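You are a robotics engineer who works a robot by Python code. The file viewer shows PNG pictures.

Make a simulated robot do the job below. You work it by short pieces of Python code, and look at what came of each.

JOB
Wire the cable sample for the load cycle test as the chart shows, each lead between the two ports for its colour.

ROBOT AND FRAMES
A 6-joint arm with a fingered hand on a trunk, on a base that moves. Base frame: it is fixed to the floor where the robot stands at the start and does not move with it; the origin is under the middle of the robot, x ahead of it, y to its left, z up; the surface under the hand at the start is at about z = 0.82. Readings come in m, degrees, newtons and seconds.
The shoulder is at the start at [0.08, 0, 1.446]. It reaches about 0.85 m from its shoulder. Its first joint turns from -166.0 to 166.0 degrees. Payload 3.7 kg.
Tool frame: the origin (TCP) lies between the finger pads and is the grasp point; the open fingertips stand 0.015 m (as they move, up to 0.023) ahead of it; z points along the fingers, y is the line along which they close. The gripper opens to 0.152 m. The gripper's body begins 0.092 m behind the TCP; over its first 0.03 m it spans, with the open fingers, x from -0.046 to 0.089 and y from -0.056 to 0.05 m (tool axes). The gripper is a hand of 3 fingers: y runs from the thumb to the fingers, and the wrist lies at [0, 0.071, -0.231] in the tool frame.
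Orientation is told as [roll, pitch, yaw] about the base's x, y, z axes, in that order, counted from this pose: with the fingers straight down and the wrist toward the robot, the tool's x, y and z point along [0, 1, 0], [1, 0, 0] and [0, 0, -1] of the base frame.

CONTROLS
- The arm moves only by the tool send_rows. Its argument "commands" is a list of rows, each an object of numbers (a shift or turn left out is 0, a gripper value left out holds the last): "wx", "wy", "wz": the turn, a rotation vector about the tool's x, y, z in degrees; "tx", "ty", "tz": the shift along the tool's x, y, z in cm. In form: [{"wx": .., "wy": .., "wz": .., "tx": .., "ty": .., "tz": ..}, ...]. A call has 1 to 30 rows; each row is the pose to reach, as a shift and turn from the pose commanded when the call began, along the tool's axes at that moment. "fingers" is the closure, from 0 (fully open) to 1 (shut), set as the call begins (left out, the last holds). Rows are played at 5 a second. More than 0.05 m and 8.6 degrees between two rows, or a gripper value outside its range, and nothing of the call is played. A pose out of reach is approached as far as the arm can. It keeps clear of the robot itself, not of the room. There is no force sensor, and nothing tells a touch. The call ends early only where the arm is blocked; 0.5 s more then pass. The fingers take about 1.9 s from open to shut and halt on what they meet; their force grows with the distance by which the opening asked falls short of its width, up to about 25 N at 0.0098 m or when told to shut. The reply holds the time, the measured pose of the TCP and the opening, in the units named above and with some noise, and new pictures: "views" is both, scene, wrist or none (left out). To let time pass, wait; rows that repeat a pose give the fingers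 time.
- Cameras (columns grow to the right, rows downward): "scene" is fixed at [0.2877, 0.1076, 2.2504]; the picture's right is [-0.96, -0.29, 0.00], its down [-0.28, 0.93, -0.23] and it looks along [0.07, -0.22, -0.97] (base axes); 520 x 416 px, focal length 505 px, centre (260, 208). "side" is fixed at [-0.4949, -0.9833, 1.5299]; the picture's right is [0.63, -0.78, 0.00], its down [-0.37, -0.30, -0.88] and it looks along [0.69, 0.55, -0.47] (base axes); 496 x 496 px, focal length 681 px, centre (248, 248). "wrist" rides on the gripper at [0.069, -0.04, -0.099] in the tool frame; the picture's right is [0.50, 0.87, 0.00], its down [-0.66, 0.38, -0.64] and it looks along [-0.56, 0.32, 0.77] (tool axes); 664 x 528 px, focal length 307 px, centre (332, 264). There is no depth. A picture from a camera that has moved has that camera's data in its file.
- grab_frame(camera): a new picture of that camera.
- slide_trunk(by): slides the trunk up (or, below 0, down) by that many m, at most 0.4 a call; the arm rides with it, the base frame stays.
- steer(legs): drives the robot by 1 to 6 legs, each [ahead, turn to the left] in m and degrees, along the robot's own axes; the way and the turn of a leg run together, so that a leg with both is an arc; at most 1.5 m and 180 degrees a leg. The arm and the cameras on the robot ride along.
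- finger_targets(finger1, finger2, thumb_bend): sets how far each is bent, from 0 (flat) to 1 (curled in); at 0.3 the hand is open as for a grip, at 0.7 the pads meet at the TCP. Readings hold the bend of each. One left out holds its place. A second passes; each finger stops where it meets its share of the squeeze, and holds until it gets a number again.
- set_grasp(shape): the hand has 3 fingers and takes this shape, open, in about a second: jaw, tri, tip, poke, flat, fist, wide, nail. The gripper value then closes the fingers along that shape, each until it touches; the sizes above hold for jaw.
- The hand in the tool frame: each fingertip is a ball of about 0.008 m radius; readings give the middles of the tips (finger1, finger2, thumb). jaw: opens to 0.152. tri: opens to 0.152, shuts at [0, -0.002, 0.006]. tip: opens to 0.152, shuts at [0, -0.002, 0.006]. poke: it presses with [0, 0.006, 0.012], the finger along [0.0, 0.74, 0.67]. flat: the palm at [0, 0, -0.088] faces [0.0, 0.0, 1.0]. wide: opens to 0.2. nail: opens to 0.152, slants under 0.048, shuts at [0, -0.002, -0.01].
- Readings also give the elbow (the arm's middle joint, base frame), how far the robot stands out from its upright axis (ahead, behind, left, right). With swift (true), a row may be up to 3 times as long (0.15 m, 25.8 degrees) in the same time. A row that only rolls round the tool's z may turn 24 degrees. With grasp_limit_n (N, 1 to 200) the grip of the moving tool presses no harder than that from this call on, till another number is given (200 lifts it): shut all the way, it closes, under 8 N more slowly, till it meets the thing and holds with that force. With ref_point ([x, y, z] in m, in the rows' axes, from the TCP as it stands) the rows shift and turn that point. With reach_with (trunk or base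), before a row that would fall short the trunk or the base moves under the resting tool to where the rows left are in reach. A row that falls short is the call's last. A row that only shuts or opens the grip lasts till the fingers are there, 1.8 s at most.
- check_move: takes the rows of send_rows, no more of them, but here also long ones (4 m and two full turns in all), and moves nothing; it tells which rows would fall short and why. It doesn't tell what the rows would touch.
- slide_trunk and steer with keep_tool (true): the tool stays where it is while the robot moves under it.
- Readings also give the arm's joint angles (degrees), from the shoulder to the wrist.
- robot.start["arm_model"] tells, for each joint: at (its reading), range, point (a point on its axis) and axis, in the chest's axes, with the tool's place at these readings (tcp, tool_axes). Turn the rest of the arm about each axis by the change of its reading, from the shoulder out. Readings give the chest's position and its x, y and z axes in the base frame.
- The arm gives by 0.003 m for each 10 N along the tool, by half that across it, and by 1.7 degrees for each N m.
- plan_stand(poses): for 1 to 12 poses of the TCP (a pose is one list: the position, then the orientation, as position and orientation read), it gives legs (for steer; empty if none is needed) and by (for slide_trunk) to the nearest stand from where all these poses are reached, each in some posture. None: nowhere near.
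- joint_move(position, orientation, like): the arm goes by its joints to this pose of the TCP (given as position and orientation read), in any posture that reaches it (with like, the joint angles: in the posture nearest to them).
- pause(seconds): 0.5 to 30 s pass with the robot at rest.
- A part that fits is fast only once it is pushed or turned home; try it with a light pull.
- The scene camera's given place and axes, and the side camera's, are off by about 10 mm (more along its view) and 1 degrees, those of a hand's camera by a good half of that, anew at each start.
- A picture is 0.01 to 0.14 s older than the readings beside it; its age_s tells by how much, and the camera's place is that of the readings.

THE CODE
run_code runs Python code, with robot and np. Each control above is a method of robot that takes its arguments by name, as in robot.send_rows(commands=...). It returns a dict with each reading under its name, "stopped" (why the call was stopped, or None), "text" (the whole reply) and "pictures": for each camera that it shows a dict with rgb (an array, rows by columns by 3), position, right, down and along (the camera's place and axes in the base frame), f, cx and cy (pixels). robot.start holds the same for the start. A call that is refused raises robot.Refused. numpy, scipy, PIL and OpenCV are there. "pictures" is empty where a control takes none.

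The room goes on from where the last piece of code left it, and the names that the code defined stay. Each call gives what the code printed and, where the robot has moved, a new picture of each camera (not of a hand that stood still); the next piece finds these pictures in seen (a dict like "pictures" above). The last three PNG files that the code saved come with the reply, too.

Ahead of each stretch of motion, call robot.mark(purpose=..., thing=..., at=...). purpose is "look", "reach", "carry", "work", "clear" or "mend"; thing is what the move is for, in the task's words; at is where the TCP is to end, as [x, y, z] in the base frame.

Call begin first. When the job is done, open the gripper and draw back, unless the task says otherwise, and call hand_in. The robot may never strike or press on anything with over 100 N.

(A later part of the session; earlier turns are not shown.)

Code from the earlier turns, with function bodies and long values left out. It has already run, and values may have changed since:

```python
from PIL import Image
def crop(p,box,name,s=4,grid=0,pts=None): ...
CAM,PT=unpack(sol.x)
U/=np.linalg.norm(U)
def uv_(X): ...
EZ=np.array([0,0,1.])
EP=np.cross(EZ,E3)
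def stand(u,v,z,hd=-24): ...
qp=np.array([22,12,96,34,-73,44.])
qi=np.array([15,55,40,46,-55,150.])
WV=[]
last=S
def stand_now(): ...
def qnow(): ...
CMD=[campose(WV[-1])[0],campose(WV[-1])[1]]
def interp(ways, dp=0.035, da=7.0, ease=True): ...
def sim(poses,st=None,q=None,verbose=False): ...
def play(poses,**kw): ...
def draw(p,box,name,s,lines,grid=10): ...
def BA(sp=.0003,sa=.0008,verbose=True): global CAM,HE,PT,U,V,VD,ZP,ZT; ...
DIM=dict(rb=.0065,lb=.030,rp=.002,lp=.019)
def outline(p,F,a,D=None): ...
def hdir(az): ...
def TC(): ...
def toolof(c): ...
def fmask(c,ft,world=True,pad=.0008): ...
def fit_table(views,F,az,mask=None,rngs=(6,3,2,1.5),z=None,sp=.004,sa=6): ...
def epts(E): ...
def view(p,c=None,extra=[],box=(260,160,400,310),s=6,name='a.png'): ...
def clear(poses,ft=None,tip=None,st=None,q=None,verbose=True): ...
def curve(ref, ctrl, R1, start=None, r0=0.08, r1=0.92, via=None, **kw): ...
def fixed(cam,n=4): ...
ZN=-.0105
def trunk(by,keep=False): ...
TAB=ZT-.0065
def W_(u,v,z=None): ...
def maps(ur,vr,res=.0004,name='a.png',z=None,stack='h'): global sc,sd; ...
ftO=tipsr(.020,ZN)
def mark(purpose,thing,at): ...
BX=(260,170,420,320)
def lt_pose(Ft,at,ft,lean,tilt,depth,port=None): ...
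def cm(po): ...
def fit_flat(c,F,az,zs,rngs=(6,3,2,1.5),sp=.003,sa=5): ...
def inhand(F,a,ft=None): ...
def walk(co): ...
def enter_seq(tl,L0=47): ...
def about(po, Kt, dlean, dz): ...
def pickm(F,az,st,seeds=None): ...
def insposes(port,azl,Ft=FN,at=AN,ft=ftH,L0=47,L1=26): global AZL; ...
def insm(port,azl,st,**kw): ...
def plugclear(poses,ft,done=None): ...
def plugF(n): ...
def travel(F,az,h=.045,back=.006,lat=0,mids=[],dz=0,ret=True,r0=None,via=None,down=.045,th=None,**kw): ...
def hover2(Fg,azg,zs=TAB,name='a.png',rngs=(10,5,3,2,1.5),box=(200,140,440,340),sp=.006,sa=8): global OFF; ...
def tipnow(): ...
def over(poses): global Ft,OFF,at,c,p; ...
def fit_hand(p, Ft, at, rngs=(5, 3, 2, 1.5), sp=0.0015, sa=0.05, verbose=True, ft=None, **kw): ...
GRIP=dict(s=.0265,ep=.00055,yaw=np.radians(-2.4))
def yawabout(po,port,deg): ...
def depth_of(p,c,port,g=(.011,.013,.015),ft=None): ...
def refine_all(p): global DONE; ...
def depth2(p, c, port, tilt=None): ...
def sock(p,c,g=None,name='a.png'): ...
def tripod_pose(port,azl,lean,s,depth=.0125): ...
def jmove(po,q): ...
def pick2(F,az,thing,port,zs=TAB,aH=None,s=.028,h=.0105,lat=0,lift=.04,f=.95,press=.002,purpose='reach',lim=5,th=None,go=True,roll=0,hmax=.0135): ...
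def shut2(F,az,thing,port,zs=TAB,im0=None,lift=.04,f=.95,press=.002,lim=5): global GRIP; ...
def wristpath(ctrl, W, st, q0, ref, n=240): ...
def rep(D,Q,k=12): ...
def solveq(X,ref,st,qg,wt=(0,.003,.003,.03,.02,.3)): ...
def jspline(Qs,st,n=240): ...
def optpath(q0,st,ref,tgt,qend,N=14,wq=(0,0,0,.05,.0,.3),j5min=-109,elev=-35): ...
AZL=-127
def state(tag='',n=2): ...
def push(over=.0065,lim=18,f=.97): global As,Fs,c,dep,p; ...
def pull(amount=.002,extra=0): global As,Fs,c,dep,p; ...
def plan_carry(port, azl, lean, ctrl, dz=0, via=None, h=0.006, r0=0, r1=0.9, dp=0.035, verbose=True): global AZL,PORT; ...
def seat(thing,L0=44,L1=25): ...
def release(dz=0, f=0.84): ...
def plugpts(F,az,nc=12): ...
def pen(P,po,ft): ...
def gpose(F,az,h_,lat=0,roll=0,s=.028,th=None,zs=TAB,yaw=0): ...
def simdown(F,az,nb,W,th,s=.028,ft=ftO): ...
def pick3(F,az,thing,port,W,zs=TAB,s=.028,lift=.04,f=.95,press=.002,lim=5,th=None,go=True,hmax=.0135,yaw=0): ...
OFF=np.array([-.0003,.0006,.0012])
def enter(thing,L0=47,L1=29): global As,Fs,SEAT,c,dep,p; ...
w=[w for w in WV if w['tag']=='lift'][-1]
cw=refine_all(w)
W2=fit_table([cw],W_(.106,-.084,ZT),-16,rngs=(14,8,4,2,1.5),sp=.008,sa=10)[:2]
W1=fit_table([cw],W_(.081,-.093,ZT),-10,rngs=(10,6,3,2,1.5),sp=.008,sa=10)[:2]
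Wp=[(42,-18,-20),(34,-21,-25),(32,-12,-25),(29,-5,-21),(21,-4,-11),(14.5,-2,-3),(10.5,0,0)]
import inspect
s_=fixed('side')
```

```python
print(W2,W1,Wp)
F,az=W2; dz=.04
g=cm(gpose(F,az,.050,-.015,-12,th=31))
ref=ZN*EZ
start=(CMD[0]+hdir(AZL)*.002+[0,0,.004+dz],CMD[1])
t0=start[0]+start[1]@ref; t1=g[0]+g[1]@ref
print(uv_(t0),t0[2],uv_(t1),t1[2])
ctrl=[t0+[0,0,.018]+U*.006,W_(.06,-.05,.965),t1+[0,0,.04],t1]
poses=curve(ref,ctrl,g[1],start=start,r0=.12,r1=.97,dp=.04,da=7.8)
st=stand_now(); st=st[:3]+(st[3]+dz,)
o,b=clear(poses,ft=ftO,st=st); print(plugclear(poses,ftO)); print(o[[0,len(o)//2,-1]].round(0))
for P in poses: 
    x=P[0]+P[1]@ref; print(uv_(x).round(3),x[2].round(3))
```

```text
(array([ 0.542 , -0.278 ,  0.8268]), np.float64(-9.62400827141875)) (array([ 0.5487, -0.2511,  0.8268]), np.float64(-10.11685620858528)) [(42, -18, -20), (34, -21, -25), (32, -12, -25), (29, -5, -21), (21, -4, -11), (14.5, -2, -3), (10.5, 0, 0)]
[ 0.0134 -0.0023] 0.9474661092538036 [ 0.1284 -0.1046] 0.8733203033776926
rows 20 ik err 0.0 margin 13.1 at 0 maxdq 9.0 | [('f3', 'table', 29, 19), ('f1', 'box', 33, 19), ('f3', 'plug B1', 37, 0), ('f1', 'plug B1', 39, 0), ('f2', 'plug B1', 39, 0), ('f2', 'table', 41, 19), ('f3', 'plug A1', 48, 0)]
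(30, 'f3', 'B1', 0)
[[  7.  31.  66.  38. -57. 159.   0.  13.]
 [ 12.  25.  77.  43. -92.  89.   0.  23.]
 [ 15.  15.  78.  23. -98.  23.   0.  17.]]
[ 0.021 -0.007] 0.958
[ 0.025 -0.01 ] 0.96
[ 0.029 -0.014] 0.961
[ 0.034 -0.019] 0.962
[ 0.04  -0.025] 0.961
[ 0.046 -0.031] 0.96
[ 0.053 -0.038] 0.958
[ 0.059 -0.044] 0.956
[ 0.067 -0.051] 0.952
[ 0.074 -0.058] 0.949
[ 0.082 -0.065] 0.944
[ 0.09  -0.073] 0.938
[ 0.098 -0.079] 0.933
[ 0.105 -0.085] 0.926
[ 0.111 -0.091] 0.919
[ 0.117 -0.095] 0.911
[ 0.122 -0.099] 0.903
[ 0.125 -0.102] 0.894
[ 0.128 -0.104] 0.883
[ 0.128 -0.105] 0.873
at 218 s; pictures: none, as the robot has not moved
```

```python
mark('clear','yellow lead',CMD[0]+[0,0,.044]); release(.04)
mark('reach','white lead',g[0])
t0=CMD[0]+CMD[1]@ref
ctrl=[t0+[0,0,.018]+U*.006,W_(.06,-.05,.965),t1+[0,0,.04],t1]
poses=curve(ref,ctrl,g[1],r0=.12,r1=.97,dp=.04,da=7.8)
r=play(poses)
F,az,p,c=hover2(*W2)
F1_,az1_,s_,E_=fit_table([c],*W1,mask=fmask(c,last['fingertips'],pad=.0003),rngs=(8,5,3,2,1.5),z=TAB+.0065); print(uv_(F1_),az1_,len(E_[0]))
print(OFF)
```

```text
hover err [0.3 0.3 2. ] [-0.08 -0.01  0.13] h [65.2 53.5 45.7] r [20.  20.  21.3] z [-10.8 -10.  -10.3] 8
plug [ 0.5467 -0.2775  0.8268] [ 0.1065 -0.0854] -9.7 n 70 good 57 moved [4.8 0.5 0. ]
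[ 0.0813 -0.0945] -10.325722722837067 75
[0.0003 0.0003 0.002 ]
at 224 s; pictures: scene, wrist, side, a.png
```

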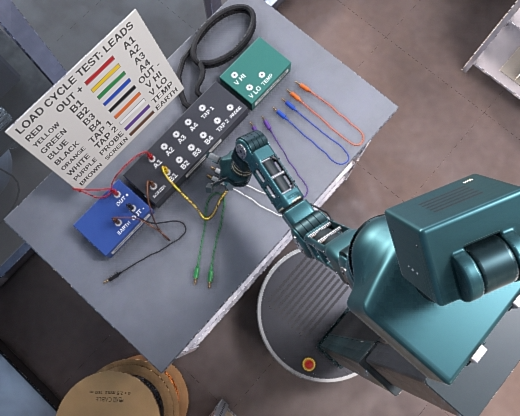

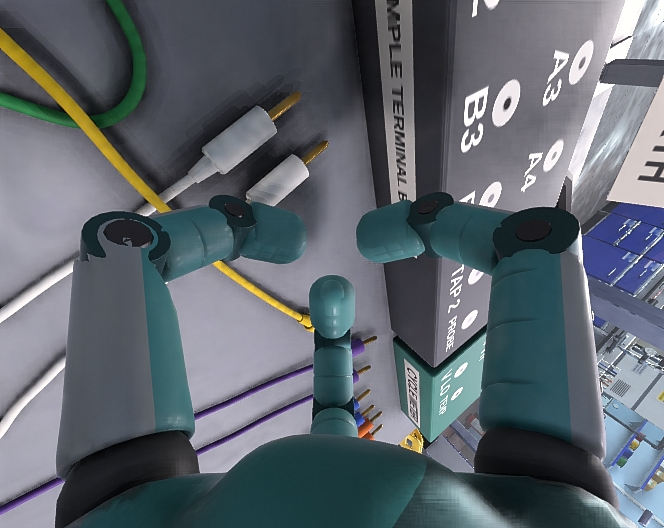

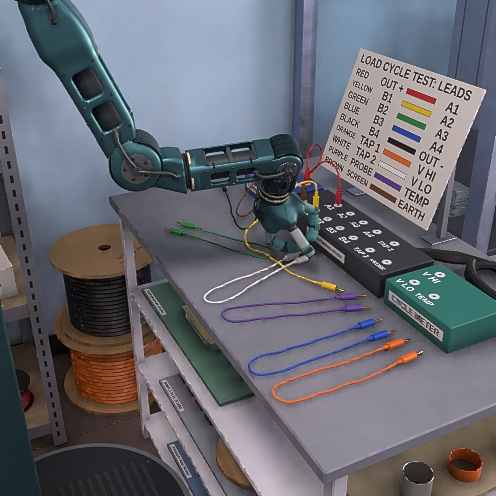

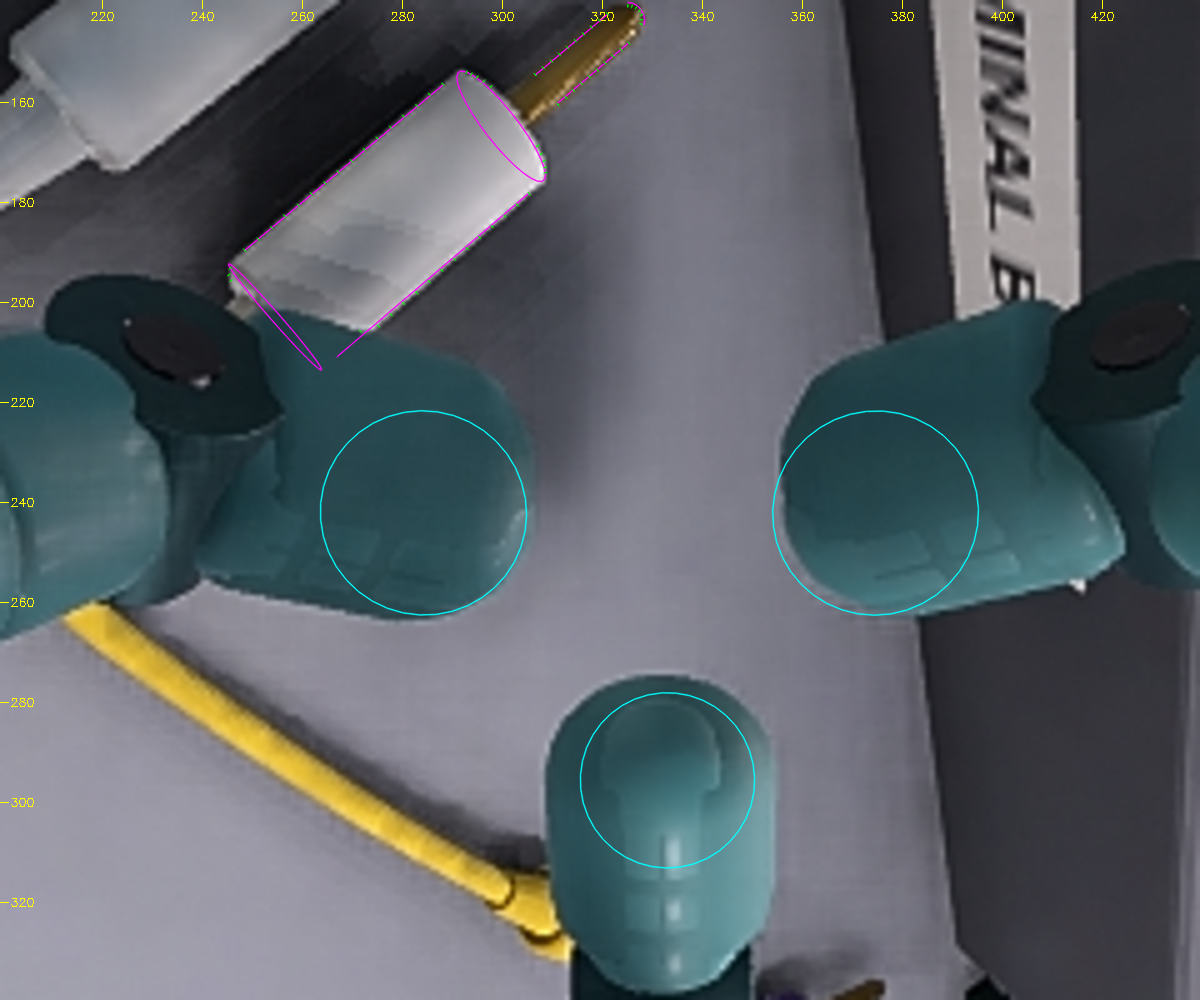

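```python
W2=(F.copy(),az); W1=(F1_.copy(),az1_)
print((W1[0]-F)@hdir(az+90),(W1[0]-F)@hdir(az))
simdown(F,az,[W1],[(50,-15,-12)]+Wp,31)
poses=[cm(gpose(F,az,w[0]/1000,w[1]/1000,w[2],th=31)) for w in Wp]; o,b=clear(poses)
```

```text
0.02664240616198256 -0.0024948603899523853
[ 42. -18. -20.] own 10.2 table 17.8 pushed [0.0] normal [90]
[ 34. -21. -25.] own 0.2 table 6.8 pushed [0.0] normal [90]
[ 32. -12. -25.] own -0.0 table 4.8 pushed [4.5] normal [44]
[ 29.  -5. -21.] own 0.7 table 4.2 pushed [13.0] normal [49]
[ 21.  -4. -11.] own 1.2 table 2.5 pushed [17.5] normal [52]
[14.5 -2.  -3. ] own 1.3 table 1.2 pushed [20.5] normal [64]
[10.5  0.   0. ] own 2.1 table -0.8 pushed [23.5] normal [70]
rows 7 ik err 0.0 margin 21.5 at 6 maxdq 8.9 | [('f3', 'table', -3, 6), ('f2', 'table', -3, 6), ('f1', 'table', 15, 6), ('f1', 'box', 23, 1), ('palm', 'table', 55, 6), ('f2', 'box', 56, 1), ('f3', 'box', 66, 1)]
at 224 s; pictures: none, as the robot has not moved
```

```python
Ft,at=pick3(F,az,'white lead','VLO',Wp,th=31,lift=.035)
```

```text
rows 7 ik err 0.0 margin 21.5 at 6 maxdq 8.9 | [('f3', 'table', -3, 6), ('f2', 'table', -3, 6), ('f1', 'table', 15, 6), ('f1', 'box', 23, 1), ('palm', 'table', 55, 6), ('f2', 'box', 56, 1), ('f3', 'box', 66, 1)]
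Traceback (most recent call last):
  File "code167", line 1, in <module>
    Ft,at=pick3(F,az,'white lead','VLO',Wp,th=31,lift=.035)
          ~~~~~^^^^^^^^^^^^^^^^^^^^^^^^^^^^^^^^^^^^^^^^^^^^
  File "code153", line 6, in pick3
    r=play(poses); p0,c0=state('down',1)
  File "code12", line 35, in play
    r=rec(robot.send_rows(commands=torows(poses),**kw))
          ~~~~~~~~~~~~~~~^^^^^^^^^^^^^^^^^^^^^^^^^^^^^
Refused: row 5 steps farther than a row can; nothing moved
at 224 s; pictures: scene, wrist, side
```

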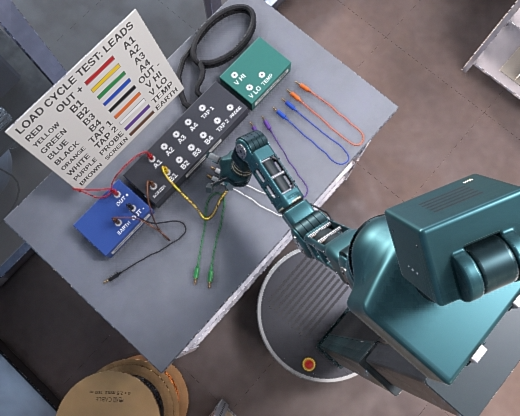

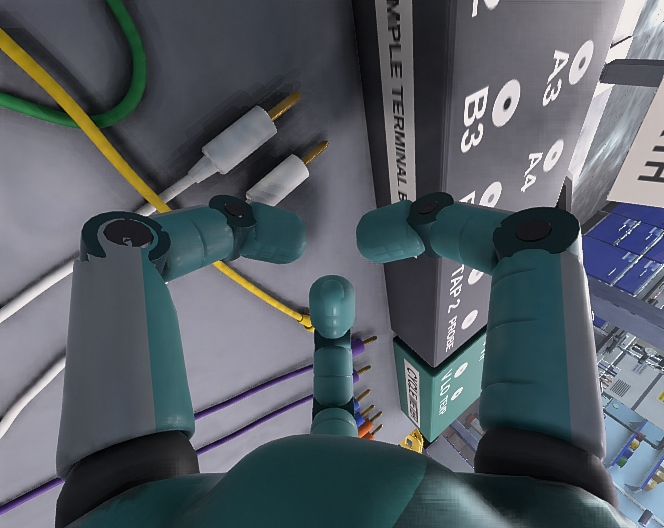

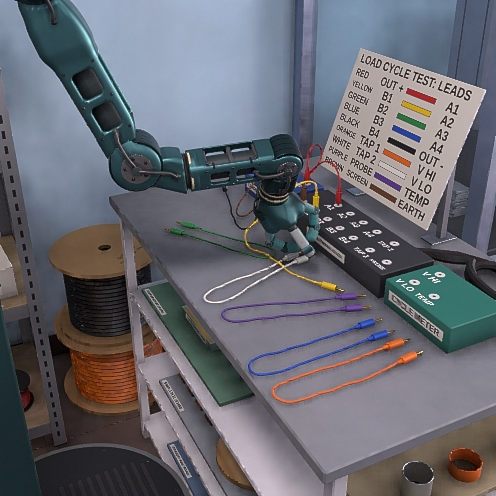

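```python
Wp=[(42,-18,-19.5),(34,-21,-25),(32,-12,-25),(29,-5,-21),(24,-4.3,-14.5),(18.5,-3.2,-8),(14,-1.7,-2.6),(10.5,0,0)]
simdown(F,az,[W1],[(50,-15,-12)]+Wp,31)
Ft,at=pick3(F,az,'white lead','VLO',Wp,th=31,lift=.035)
```

```text
[ 42.  -18.  -19.5] own 10.4 table 18.1 pushed [0.0] normal [90]
[ 34. -21. -25.] own 0.2 table 6.8 pushed [0.0] normal [90]
[ 32. -12. -25.] own -0.0 table 4.8 pushed [4.5] normal [44]
[ 29.  -5. -21.] own 0.7 table 4.2 pushed [13.0] normal [49]
[ 24.   -4.3 -14.5] own 1.8 table 3.2 pushed [16.0] normal [52]
[18.5 -3.2 -8. ] own 1.4 table 1.9 pushed [18.5] normal [61]
[14.  -1.7 -2.6] own 1.5 table 0.9 pushed [21.0] normal [65]
[10.5  0.   0. ] own 2.3 table -0.8 pushed [23.5] normal [71]
rows 8 ik err 0.0 margin 21.5 at 7 maxdq 5.9 | [('f3', 'table', -3, 7), ('f2', 'table', -3, 7), ('f1', 'table', 15, 7), ('f1', 'box', 23, 1), ('palm', 'table', 55, 7), ('f2', 'box', 56, 1), ('f3', 'box', 66, 1)]
down err [-0.2 -0.   2.5] [-0.1   0.05 -0.21] h [26.7 10.9 10.9] r [20.  20.  19.8] z [-10.8 -10.  -10.2] 6
down phi 59.0 yaw 3.3 s 30.4 d 4.6 lat -2.4
shut err [ 0.6 -0.4  3.2] [-0.29 -0.05 -0.18] h [22.4 11.6 10.2] r [11.6 13.3 14.6] z [-12.4 -10.3  -9.6] 7
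shut phi 58.9 yaw 3.7 s 30.2 d 4.6 lat -0.2
lift err [-0.9  1.1  1.7] [-0.19  0.13 -0.2 ] h [54.1 44.9 44.7] r [10.3 13.1 13.6] z [-11.  -10.2 -10.6] 5
hand F [15.8  4.4 15.9] tip [30.2  7.4 27.5] n 51 good 45
lift phi 51.2 yaw 9.4 s 34.4 d 6.3 lat -1.2
at 229 s; pictures: scene, wrist, side, a.png
```

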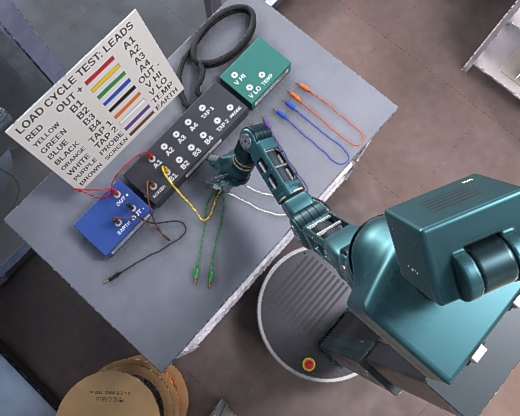

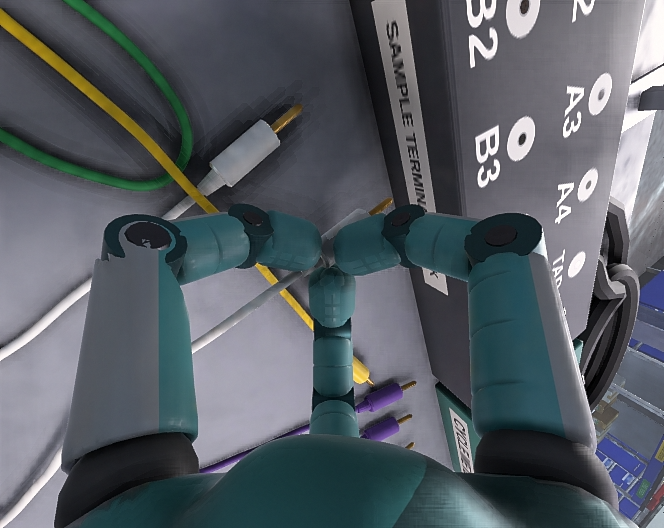

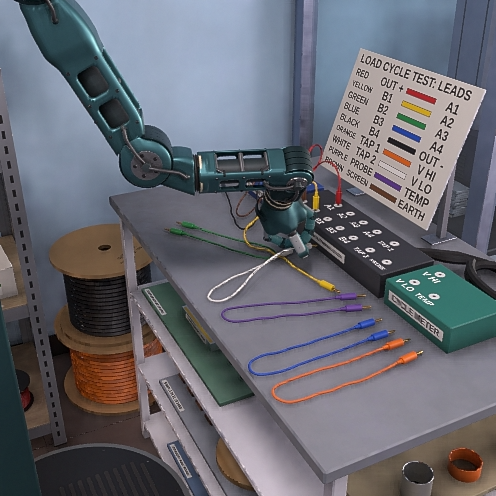

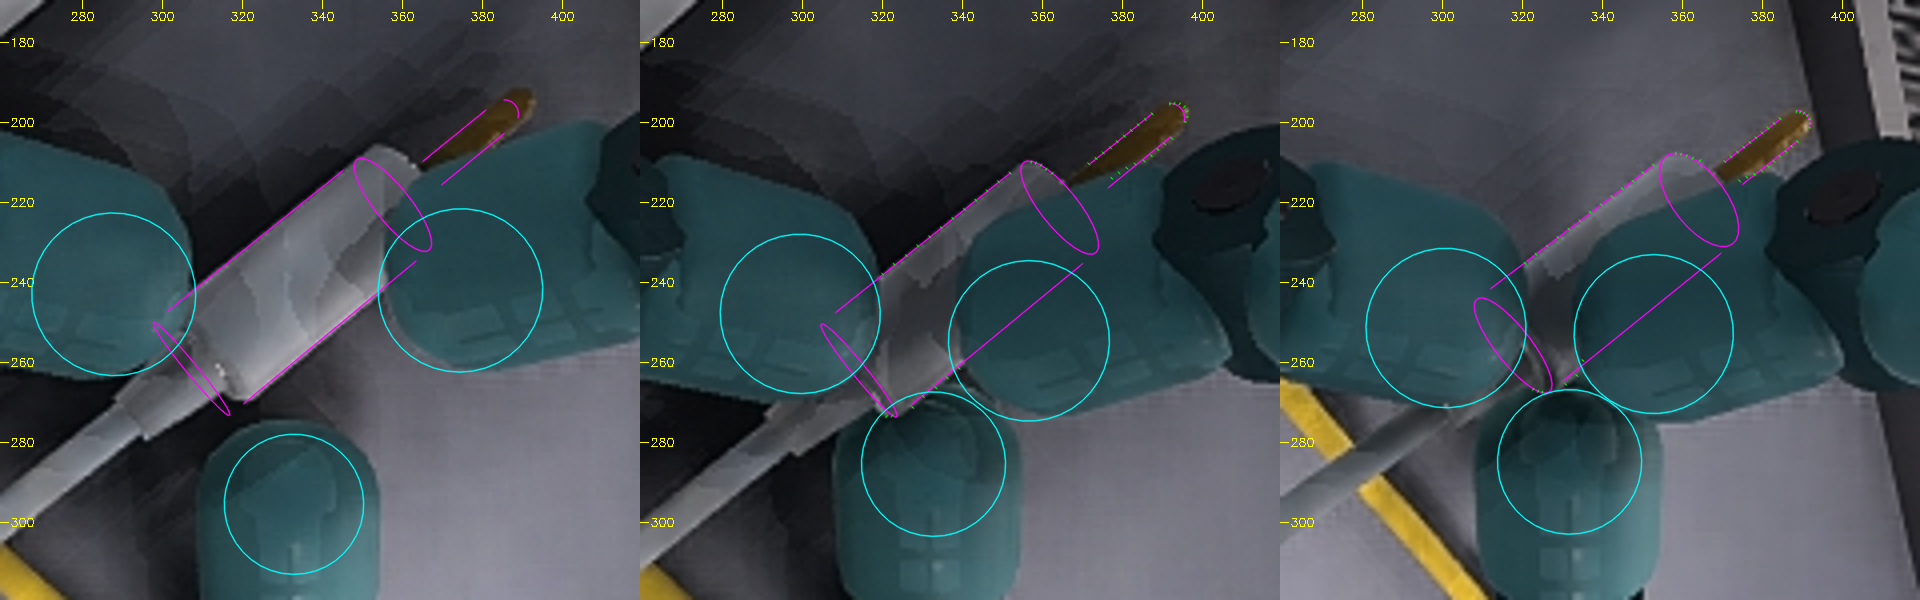

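```python
ims=[]
for k in range(2):
    p,c=state('chk',4); F2,a2,E=fit_hand(p,Ft,at); print(inhand(F2,a2),last['fingertips'],last['time'])
    ims.append(view(p,extra=outline(TC(),F2,a2)+epts(E),box=(280,170,420,300),s=6,name=None))
Image.fromarray(np.hstack([ims[1],crop(p,(280,170,420,300),None,6)])).save('a.png')
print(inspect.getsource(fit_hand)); print(DIM,GRIP)
```

```text
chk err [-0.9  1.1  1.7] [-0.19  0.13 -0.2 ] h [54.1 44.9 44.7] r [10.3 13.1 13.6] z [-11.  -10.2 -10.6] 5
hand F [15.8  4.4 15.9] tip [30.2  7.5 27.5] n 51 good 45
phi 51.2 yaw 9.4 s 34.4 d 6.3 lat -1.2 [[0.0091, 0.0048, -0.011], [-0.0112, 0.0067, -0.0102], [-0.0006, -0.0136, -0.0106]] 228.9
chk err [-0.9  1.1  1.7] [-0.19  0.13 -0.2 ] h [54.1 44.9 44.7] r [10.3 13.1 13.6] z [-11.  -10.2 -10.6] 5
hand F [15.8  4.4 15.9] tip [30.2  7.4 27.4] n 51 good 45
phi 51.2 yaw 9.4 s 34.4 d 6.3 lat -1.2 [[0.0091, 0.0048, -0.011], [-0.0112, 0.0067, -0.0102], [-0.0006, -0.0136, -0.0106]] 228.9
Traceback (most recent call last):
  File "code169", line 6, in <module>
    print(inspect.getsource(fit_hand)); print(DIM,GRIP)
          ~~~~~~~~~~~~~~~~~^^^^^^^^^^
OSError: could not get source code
at 229 s; pictures: a.png
```

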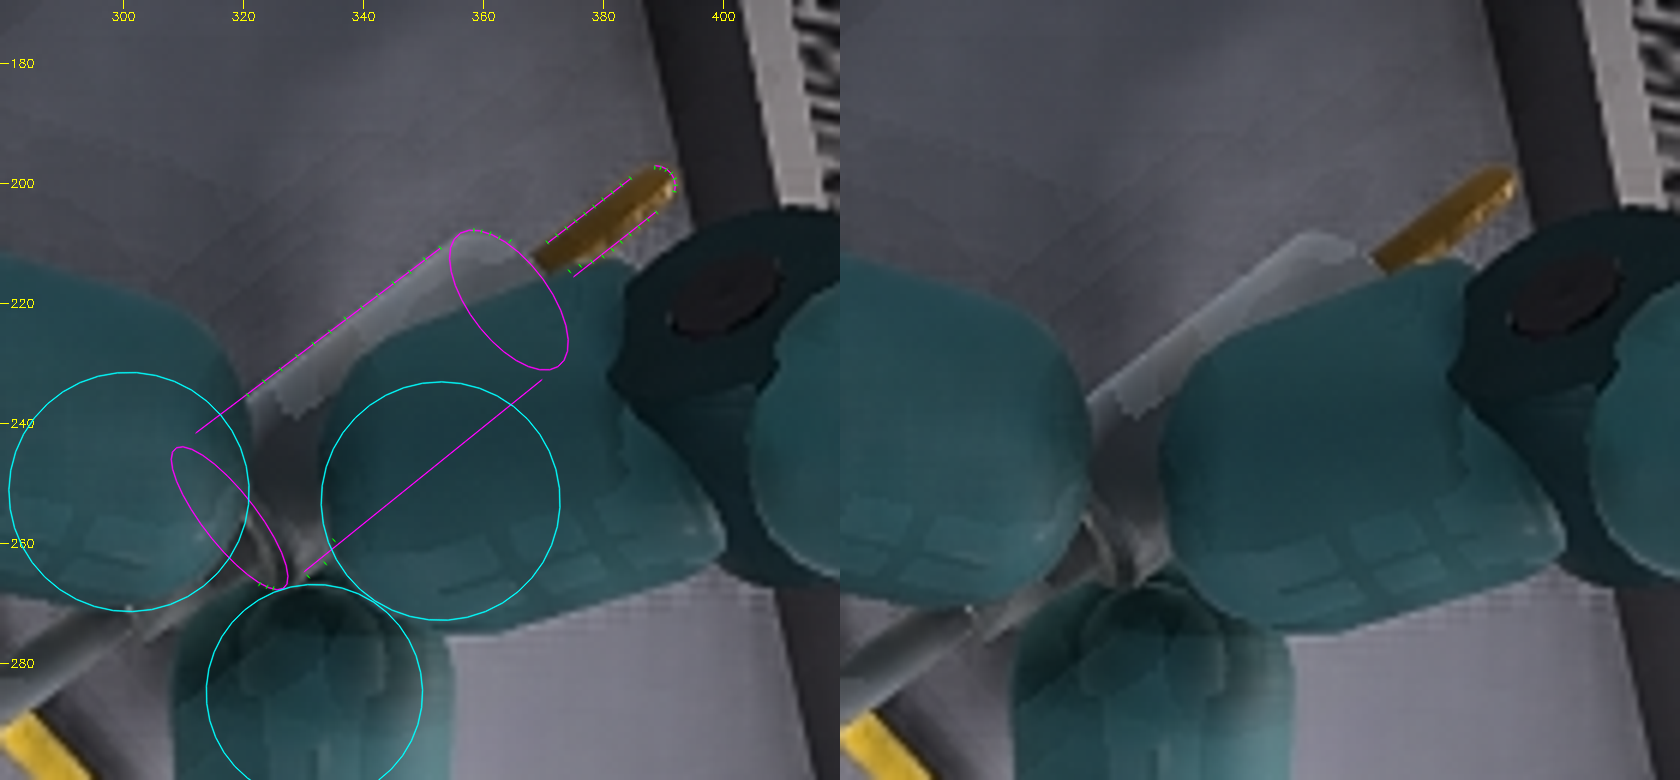

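```python
a_,R_=toolof(c); Fw=a_+R_@Ft; aw=R_@at; azw=np.degrees(np.arctan2(aw[1],aw[0])); print(uv_(Fw),Fw[2]-TAB,azw)
OFF=np.array([.0002,.0002,.0022])
Fg=np.r_[Fw[:2],ZT]
g=cm(gpose(Fg,azw,.0108,s=.027,th=31,yaw=(az-azw)*.4))
mark('mend','white lead',g[0])
p1=(CMD[0]-[0,0,.018],CMD[1]); p2=(CMD[0]-[0,0,.028],CMD[1]); p3=(CMD[0]-[0,0,.0325],CMD[1])
r=play([p1,p2,p3])
r=play([p3,g],fingers=.85,grasp_limit_n=200)
p0,c0=state('down',3); F,az,E=fit_flat(c0,Fg,azw,TAB,rngs=(12,8,5,3,2,1.5),sp=.005); a_,R_=toolof(c0); print('down',inhand(R_.T@(F-a_),R_.T@hdir(az)),az)
view(p0,extra=outline(c0,F,hdir(az))+epts(E),box=BX,s=5)
```

```text
[ 0.1086 -0.0782] 0.033897844968359236 -19.411929002607327
down err [-0.9  1.5  2.9] [0.28 0.28 0.2 ] h [26.4 11.9 11.7] r [20.1 19.7 20.8] z [ -9.9 -10.5 -10.6] 6
down phi 59.3 yaw 2.1 s 29.7 d 5.5 lat -3.0 -17.368259248856923
at 232 s; pictures: scene, wrist, side, a.png
```

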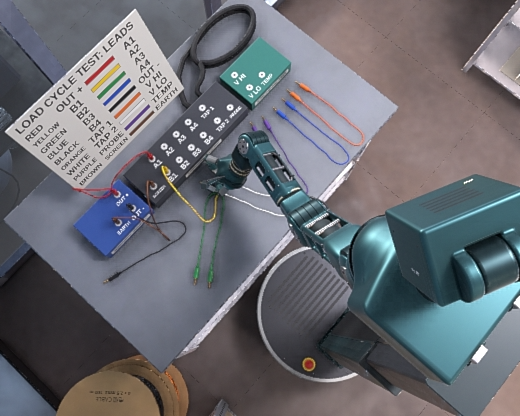

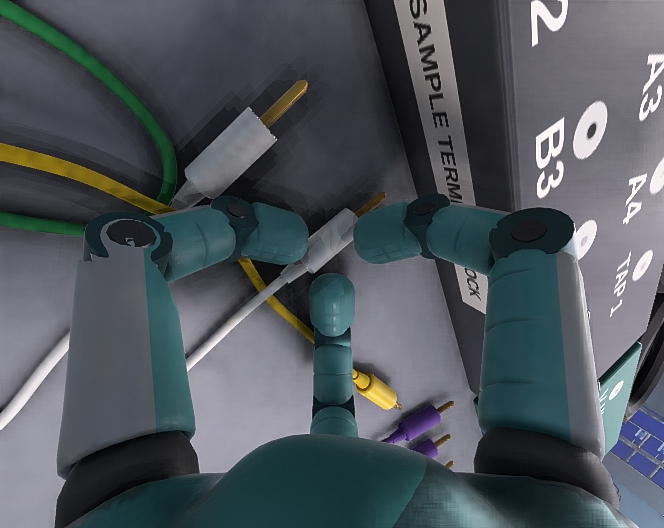

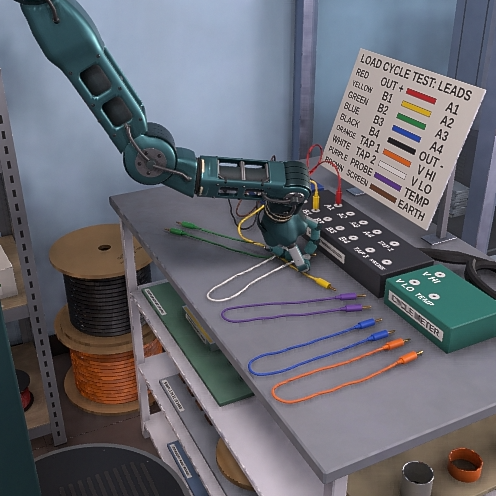

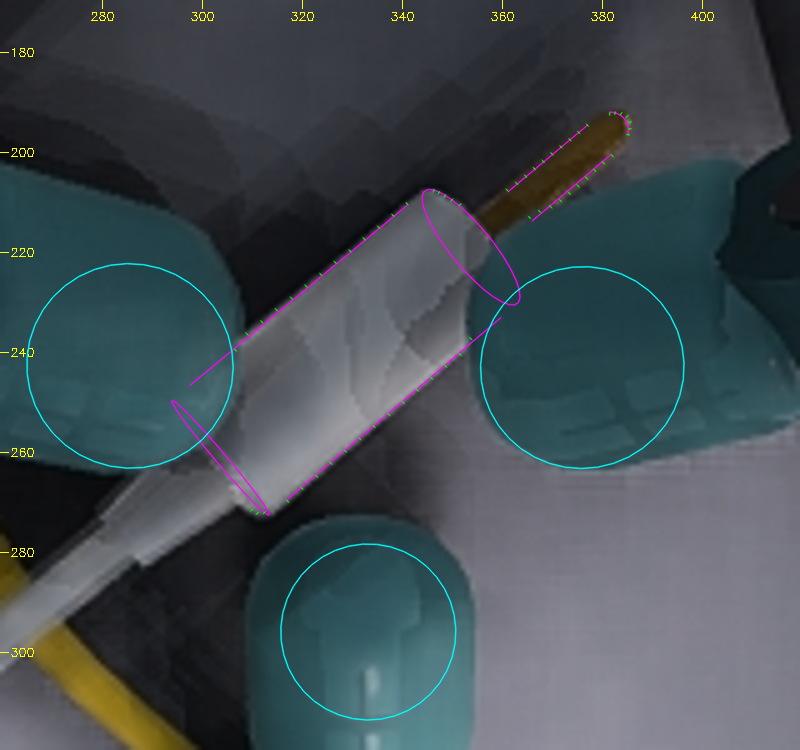

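```python
def shut3(F,az,thing,port,c0,zs=TAB,im0=None,lift=.04,f=.95,press=.002,lim=5,s=.0275,klat=.7):
    # close on the plug, taking out what is left of the error along and across it
    a_,R_=toolof(c0); m=(np.array(last['fingertips'])[1:].mean(0))@R_.T+a_; e=F-hdir(az)*s-m
    ds=e@hdir(az); dl=e@hdir(az+90); d=hdir(az)*np.clip(ds,-.005,.005)*(abs(ds)>.001)+hdir(az+90)*np.clip(dl*klat,-.003,.003)*(abs(dl)>.0015)
    print('shift',round(ds*1000,1),round(dl*1000,1))
    if np.linalg.norm(d)>.002: play([(CMD[0]+d,CMD[1])])
    else: CMDs=CMD[0]+d; return shut2b(F,az,thing,port,zs,im0,lift,f,press,lim,d)
    return shut2b(F,az,thing,port,zs,im0,lift,f,press,lim,0*d)
def shut2b(F,az,thing,port,zs,im0,lift,f,press,lim,d):
    global GRIP
    r=play([(CMD[0]+d+[0,0,-press],CMD[1])]*3,fingers=f,grasp_limit_n=lim); p,c=state('shut',1); a,R=toolof(c)
    F,az,E=fit_flat(c,F,az,zs,rngs=(8,4,2,1.5)); Ft,at=R.T@(F-a),R.T@hdir(az); print('shut',inhand(Ft,at))
    ft=np.array(last['fingertips']); s0=(Ft-ft[1:].mean(0))@at; GRIP=dict(s=s0,ep=(Ft-at*s0)@EP,yaw=np.arcsin(at@EP))
    ims=[x for x in (im0,view(p,extra=outline(TC(),Ft,at)+epts(E),box=BX,s=4,name=None)) if x is not None]
    if lift:
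        mark('carry',thing,PT[port]+[0,0,.03])
        r=play(interp([(CMD[0]+[0,0,.016],CMD[1],.008),(CMD[0]+[0,0,max(lift,.017)],CMD[1],.016)])); p,c=state('lift',3)
        Ft,at,E=fit_hand(p,Ft,at); print('lift',inhand(Ft,at))
        ims.append(view(p,extra=outline(TC(),Ft,at)+epts(E),box=BX,s=4,name=None))
    Image.fromarray(np.hstack(ims)).save('a.png'); return Ft,at
Ft,at=shut3(F,az,'white lead','VLO',c0,press=.0028,s=.027,lift=.035)
```

```text
shift 2.7 3.0
shut err [0.2 0.1 4. ] [-0.12 -0.04  0.04] h [22.4 11.2 11.2] r [11.9 13.2 14.8] z [-12.  -10.1 -10.6] 6
shut phi 58.9 yaw -1.2 s 24.9 d 4.9 lat -0.1
lift err [-0.4  0.3  1.1] [-0.02  0.18  0.04] h [53.5 41.9 43.7] r [ 8.9 14.  13.9] z [-12.7  -8.8 -10.8] 6
hand F [11.1 -2.2  7. ] tip [26.8 -3.3 17.1] n 43 good 41
lift phi 57.2 yaw -3.3 s 24.5 d 4.2 lat -0.8
at 235 s; pictures: scene, wrist, side, a.png
```

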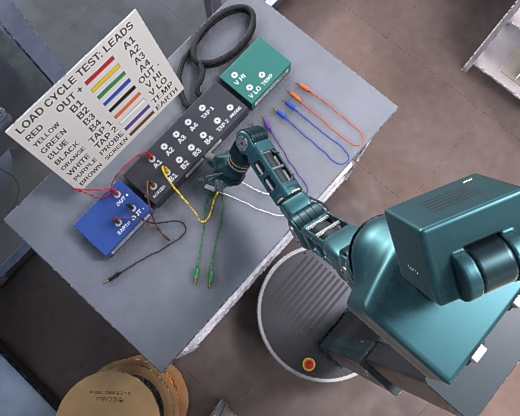

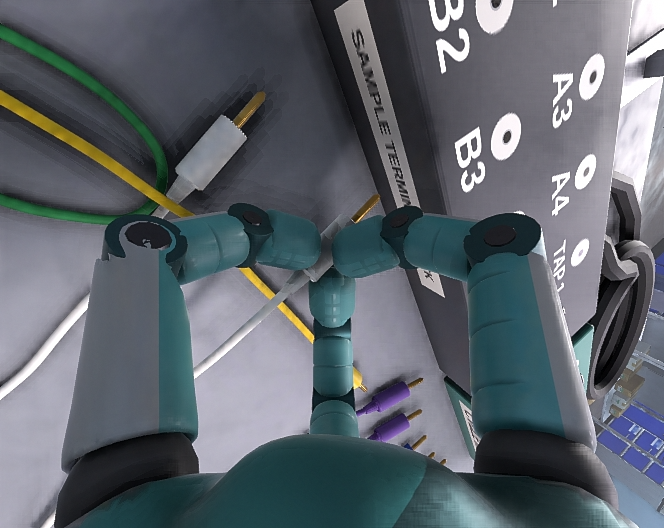

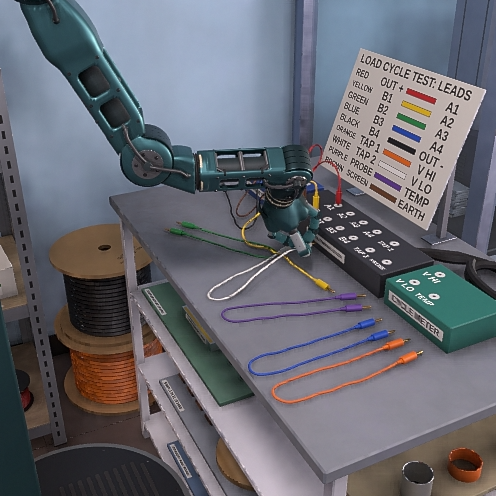

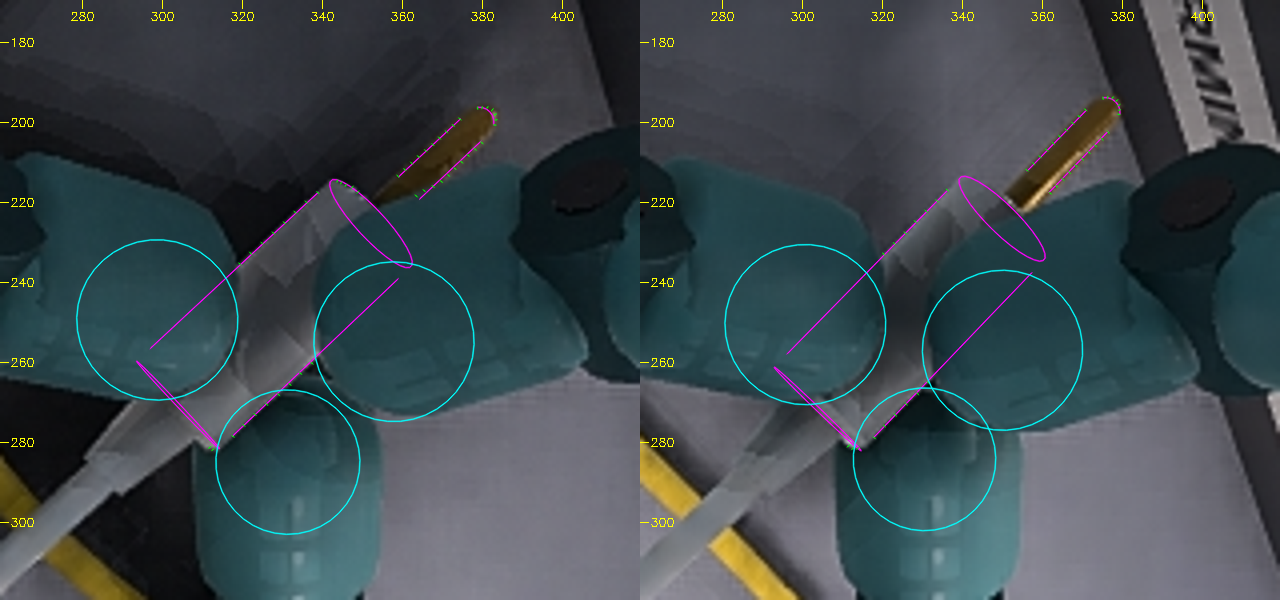

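```python
ft=np.array(last['fingertips']); st0=stand_now(); print(st0,qnow(),qi)
azs=list(range(-140,-215,-8))
print('     ',azs)
for z in (1.22,1.25,1.28,1.31,1.34,1.37,1.40,1.425):
    print(z,[int(insm('VLO',a,st0[:3]+(z,),Ft=Ft,at=at,ft=ft,L0=45,L1=25)) for a in azs])
```

```text
(0.0618, -0.0156, -23.9, 1.4256) [ 16.8  19.1  69.9  33.7 -96.7  27. ] [ 15.  55.  40.  46. -55. 150.]
      [-140, -148, -156, -164, -172, -180, -188, -196, -204, -212]
1.22 [-99, 1, -4, -6, -16, -27, -38, -49, -59, -69]
1.25 [-99, 4, -2, -1, -12, -24, -36, -48, -60, -72]
1.28 [-99, -99, -2, -9, -8, -20, -34, -48, -62, -75]
1.31 [-99, -99, 0, -7, -2, -16, -31, -47, -63, -78]
1.34 [-99, -99, -99, -3, -16, -10, -27, -46, -65, -82]
1.37 [-99, -99, -99, -4, -13, -3, -22, -45, -68, -88]
1.4 [-99, -99, -99, -99, -9, -27, -14, -44, -73, -95]
1.425 [-99, -99, -99, -99, -99, -24, -2, -40, -80, -105]
at 235 s; pictures: none, as the robot has not moved
```

```python
def insq(port,azl,st,L0=45,L1=25,q0=None):
    global AZL
    k=AZL; AZL=azl; tl=np.degrees(np.arccos(at[2]))-L0; ft=np.array(last['fingertips'])
    P=[lt_pose(Ft,at,ft,*s_,port=port) for s_ in [(L0,tl,-.008),(L0,tl,.002),(L1,0,.006),(L1,0,.022)]]; AZL=k
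    return sim(P,st,qi if q0 is None else q0)
for z,a in [(1.25,-148),(1.25,-152),(1.28,-152),(1.31,-156),(1.34,-160),(1.37,-172),(1.425,-188)]:
    print(z,a); print(insq('VLO',a,st0[:3]+(z,)).round(0))
print(robot.start['arm_model'])
print({k:v for k,v in last.items() if k not in('text','pictures')})
```

```text
1.25 -148
[[ 45.  56.  36.  66. -64. 146.   0.  26.]
 [ 45.  56.  32.  67. -63. 143.   0.  29.]
 [ 39.  52.  54.  37. -68. 164.   0.   8.]
 [ 39.  51.  51.  38. -65. 162.   0.  10.]]
1.25 -152
[[ 44.  51.  46.  62. -63. 153.   0.  19.]
 [ 44.  51.  43.  64. -62. 151.   0.  21.]
 [ 39.  50.  58.  34. -67. 169.   0.   3.]
 [ 39.  49.  56.  35. -65. 167.   0.   5.]]
1.28 -152
[[ 44.  52.  37.  66. -59. 146.   0.  26.]
 [ 44.  53.  34.  68. -58. 142.   0.  30.]
 [ 39.  49.  54.  35. -62. 166.   0.   6.]
 [ 39.  48.  51.  36. -60. 163.   0.   9.]]
1.31 -156
[[ 44.  49.  37.  67. -54. 144.   0.  28.]
 [ 44.  50.  33.  70. -53. 140.   0.  31.]
 [ 38.  46.  52.  34. -57. 167.   0.   5.]
 [ 38.  46.  49.  35. -54. 165.   0.   7.]]
1.34 -160
[[ 44.  47.  35.  70. -48. 141.   0.  31.]
 [ 44.  48.  29.  73. -47. 135.   0.  27.]
 [ 38.  44.  50.  32. -51. 169.   0.   3.]
 [ 38.  44.  46.  34. -47. 166.   0.   6.]]
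1.37 -172
[[ 41.  37.  46.  63. -36. 152.   0.  20.]
 [ 41.  38.  42.  67. -35. 148.   0.  24.]
 [ 35.  39.  53.  20. -43. 186.   0. -14.]
 [ 35.  39.  49.  21. -39. 184.   0. -12.]]
1.425 -188
[[ 37.  32.  44.  60. -15. 159.   0.  13.]
 [ 37.  33.  39.  73. -13. 146.   0.  26.]
 [ 31.  37.  46.  -5. -30. 218.   0. -46.]
 [ 31.  38.  39.  -6. -25. 219.   0. -47.]]
{'at': [-0.44, 50.25, 0.0, 24.91, 0.31, -115.17, 0.47], 'range': [[-164.0, 164.0], [-66.0, 124.0], [0.0, 0.0], [2.0, 147.0], [-164.0, 164.0], [-115.0, 55.0], [-172.0, 172.0]], 'point': [[0.0799, 0.0, 0.0983], [0.0799, 0.0, 0.0001], [0.1587, 0.0006, -0.0654], [0.3648, 0.0022, -0.1912], [0.4367, 0.0027, -0.2465], [0.6088, 0.004, -0.2921], [0.5638, 0.004, -0.3457]], 'axis': [[0.0, 0.0, -1.0], [0.0077, -1.0, 0.0], [0.0, 0.0, 0.0], [0.0077, -1.0, 0.0], [0.9667, 0.0074, -0.2559], [0.0063, -1.0, -0.0052], [-0.6427, -0.0001, -0.7661]], 'slides': [False, False, False, False, False, False, False], 'tcp': [0.5381, 0.004, -0.5226], 'tool_axes': [[0.0, 1.0, -0.0001], [1.0, 0.0, 0.0001], [0.0001, -0.0001, -1.0]]}
{'stopped': None, 'time': 235.4, 'position': [0.5433, -0.2757, 0.8579], 'orientation': [27.3, -14.8, -79.1], 'grip_width': 0.0105, 'shape': 'nail', 'bend': [0.75, 0.72, 0.59], 'fingertips': [[0.0079, 0.0041, -0.0127], [-0.0123, 0.0067, -0.0088], [-0.0001, -0.0139, -0.0108]], 'joint angles': [16.8, 19.1, 0.0, 69.9, 33.7, -96.7, 27.0], 'elbow': [0.246, -0.1389, 1.113], "joints allow a turn about the tool's z of": [130.0, -200.0], 'trunk travel left (down, up)': [-0.786, 0.054], 'robot x, y, heading': [0.0618, -0.0156, -23.9], 'stands out': [0.587, 0.268, 0.304, 0.304], 'chest position': [0.0625, -0.014, 1.4256], 'chest axes': [[0.9139, -0.4059, 0.0], [0.4059, 0.9139, 0.0], [0.0, 0.0, 1.0]]}
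at 235 s; pictures: none, as the robot has not moved
```

```python
OFF=np.array([-.0003,.0006,.0012])
t0=tipnow(); print(uv_(t0),t0[2])
ctrl=[W_(.145,-.082,.878),W_(.24,-.095,.897),W_(.32,-.06,.903),W_(.348,-.012,.896)]
poses,o,b=plan_carry('VLO',-154,44,ctrl,r1=.85,verbose=False)
tip=Ft+at*DIM['lp']
oA=sim(poses,st0); 
k=len(poses)-1; q=insq('VLO',-154,st0[:3]+(1.31,),L0=44)[0,:6]; oB=sim(poses[::-1],st0[:3]+(1.31,),q)[::-1]
for i,P in enumerate(poses):
    x=P[0]+P[1]@tip; print(i,uv_(x).round(3),x[2].round(3),(P[1]@at).round(2),oA[i].round(0),oB[i].round(0))
print(insq('VLO',-154,st0[:3]+(1.31,),L0=44).round(0))
```

```text
[ 0.0986 -0.058 ] 0.8564118578912383
0 [ 0.109 -0.063] 0.861 [ 0.96 -0.27 -0.05] [ 19.  19.  71.  36. -98.  30.   0.  17.] [  19.   20.   94.   41. -117.   46.    0.   -2.]
1 [ 0.126 -0.07 ] 0.868 [ 0.93 -0.36 -0.08] [  22.   19.   72.   40. -100.   35.    0.   15.] [  22.   21.   95.   46. -118.   52.    0.   -3.]
2 [ 0.143 -0.076] 0.874 [ 0.89 -0.44 -0.12] [  25.   19.   72.   43. -101.   40.    0.   14.] [  25.   21.   95.   50. -118.   58.    0.   -3.]
3 [ 0.161 -0.081] 0.879 [ 0.84 -0.52 -0.17] [  28.   20.   72.   47. -102.   45.    0.   13.] [  28.   22.   94.   54. -118.   65.    0.   -3.]
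4 [ 0.177 -0.084] 0.883 [ 0.78 -0.59 -0.22] [  31.   21.   71.   51. -102.   50.    0.   13.] [  31.   23.   92.   58. -117.   71.    0.   -2.]
5 [ 0.195 -0.086] 0.887 [ 0.71 -0.65 -0.28] [  33.   22.   68.   54. -102.   56.    0.   13.] [  33.   24.   91.   61. -115.   77.    0.    0.]
6 [ 0.21  -0.086] 0.89 [ 0.64 -0.69 -0.34] [  36.   24.   66.   57. -101.   60.    0.   14.] [  36.   26.   89.   63. -113.   82.    0.    2.]
7 [ 0.224 -0.086] 0.892 [ 0.57 -0.72 -0.4 ] [ 37.  26.  63.  60. -99.  65.   0.  16.] [  37.   27.   86.   65. -110.   87.    0.    5.]
8 [ 0.239 -0.085] 0.895 [ 0.48 -0.74 -0.47] [ 39.  28.  60.  62. -97.  70.   0.  18.] [  39.   28.   84.   67. -107.   93.    0.    8.]
9 [ 0.251 -0.083] 0.896 [ 0.4  -0.74 -0.53] [ 41.  29.  56.  65. -94.  74.   0.  21.] [  41.   30.   81.   68. -104.   97.    0.   11.]
10 [ 0.264 -0.08 ] 0.898 [ 0.32 -0.73 -0.6 ] [ 42.  32.  52.  67. -91.  79.   0.  24.] [  42.   31.   78.   69. -101.  103.    0.   14.]
11 [ 0.275 -0.077] 0.899 [ 0.24 -0.71 -0.66] [ 43.  34.  48.  69. -88.  82.   0.  27.] [ 43.  32.  76.  70. -97. 107.   0.  18.]
12 [ 0.285 -0.073] 0.9 [ 0.17 -0.68 -0.72] [ 44.  36.  43.  71. -84.  86.   0.  31.] [ 44.  33.  73.  70. -93. 112.   0.  22.]
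13 [ 0.295 -0.067] 0.9 [ 0.09 -0.63 -0.78] [ 45.  38.  38.  73. -80.  89.   0.  35.] [ 45.  35.  70.  70. -89. 117.   0.  26.]
14 [ 0.303 -0.062] 0.9 [ 0.02 -0.57 -0.82] [ 45.  41.  31.  75. -75.  92.   0.  29.] [ 45.  36.  68.  70. -85. 121.   0.  30.]
15 [ 0.312 -0.055] 0.9 [-0.05 -0.49 -0.87] [ 45.  47.  19.  78. -70.  91.   0.  17.] [ 45.  37.  65.  69. -80. 127.   0.  35.]
16 [ 0.319 -0.049] 0.9 [-0.1  -0.41 -0.9 ] [ 45.  47.  19.  79. -66.  97.   6.  17.] [ 45.  39.  62.  68. -76. 132.   0.  39.]
17 [ 0.326 -0.042] 0.899 [-0.14 -0.33 -0.93] [ 45.  47.  19.  80. -62. 103.  11.  17.] [ 45.  40.  59.  67. -72. 137.   0.  35.]
18 [ 0.333 -0.033] 0.898 [-0.18 -0.23 -0.96] [ 45.  48.  19.  80. -57. 110.  16.  17.] [ 45.  41.  56.  65. -67. 143.   0.  29.]
19 [ 0.338 -0.026] 0.896 [-0.21 -0.13 -0.97] [ 45.  48.  19.  80. -52. 116.  21.  17.] [ 45.  42.  53.  63. -63. 148.   0.  24.]
20 [ 0.346 -0.012] 0.891 [-0.22 -0.07 -0.97] [ 44.  48.  19.  78. -47. 122.  35.  17.] [ 44.  46.  44.  64. -58. 148.   0.  24.]
21 [0.35 0.  ] 0.881 [-0.22 -0.07 -0.97] [ 44.  48.  19.  77. -44. 123.  52.  17.] [ 44.  52.  30.  69. -54. 139.   0.  28.]
[[ 44.  51.  33.  68. -55. 141.   0.  31.]
 [ 44.  53.  27.  71. -53. 136.   0.  25.]
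 [ 39.  47.  50.  36. -57. 164.   0.   8.]
 [ 39.  47.  46.  37. -54. 162.   0.  10.]]
at 235 s; pictures: none, as the robot has not moved
```

```python
mark('carry','white lead',poses[-1][0])
r=play(poses[:13])
r=trunk(-.122,keep=True); print(r['time'],r['position'],CMD[0],r['chest position'],r['joint angles'])
p,c=state('mid',3); Ft,at,E=fit_hand(p,Ft,at); print(inhand(Ft,at))
view(p,extra=outline(TC(),Ft,at)+epts(E),box=BX,s=5)
```

```text
240.8 [0.4805, -0.4227, 0.9246] [ 0.4789 -0.4231  0.9218] [0.0631, -0.013, 1.3015] [43.9, 34.0, 0.0, 74.2, 70.2, -93.8, 113.2]
mid err [0.6 1.3 2.6] [ 0.05 -0.09 -0.13] h [111.4 109.9 120.4] r [ 9.7 13.9 13.9] z [-12.2  -9.9 -10.8] 10
hand F [10.9 -2.7  8.6] tip [26.2 -4.2 19.2] n 49 good 36
phi 55.2 yaw -4.5 s 25.3 d 5.5 lat -0.9
at 241 s; pictures: scene, wrist, side, a.png
```

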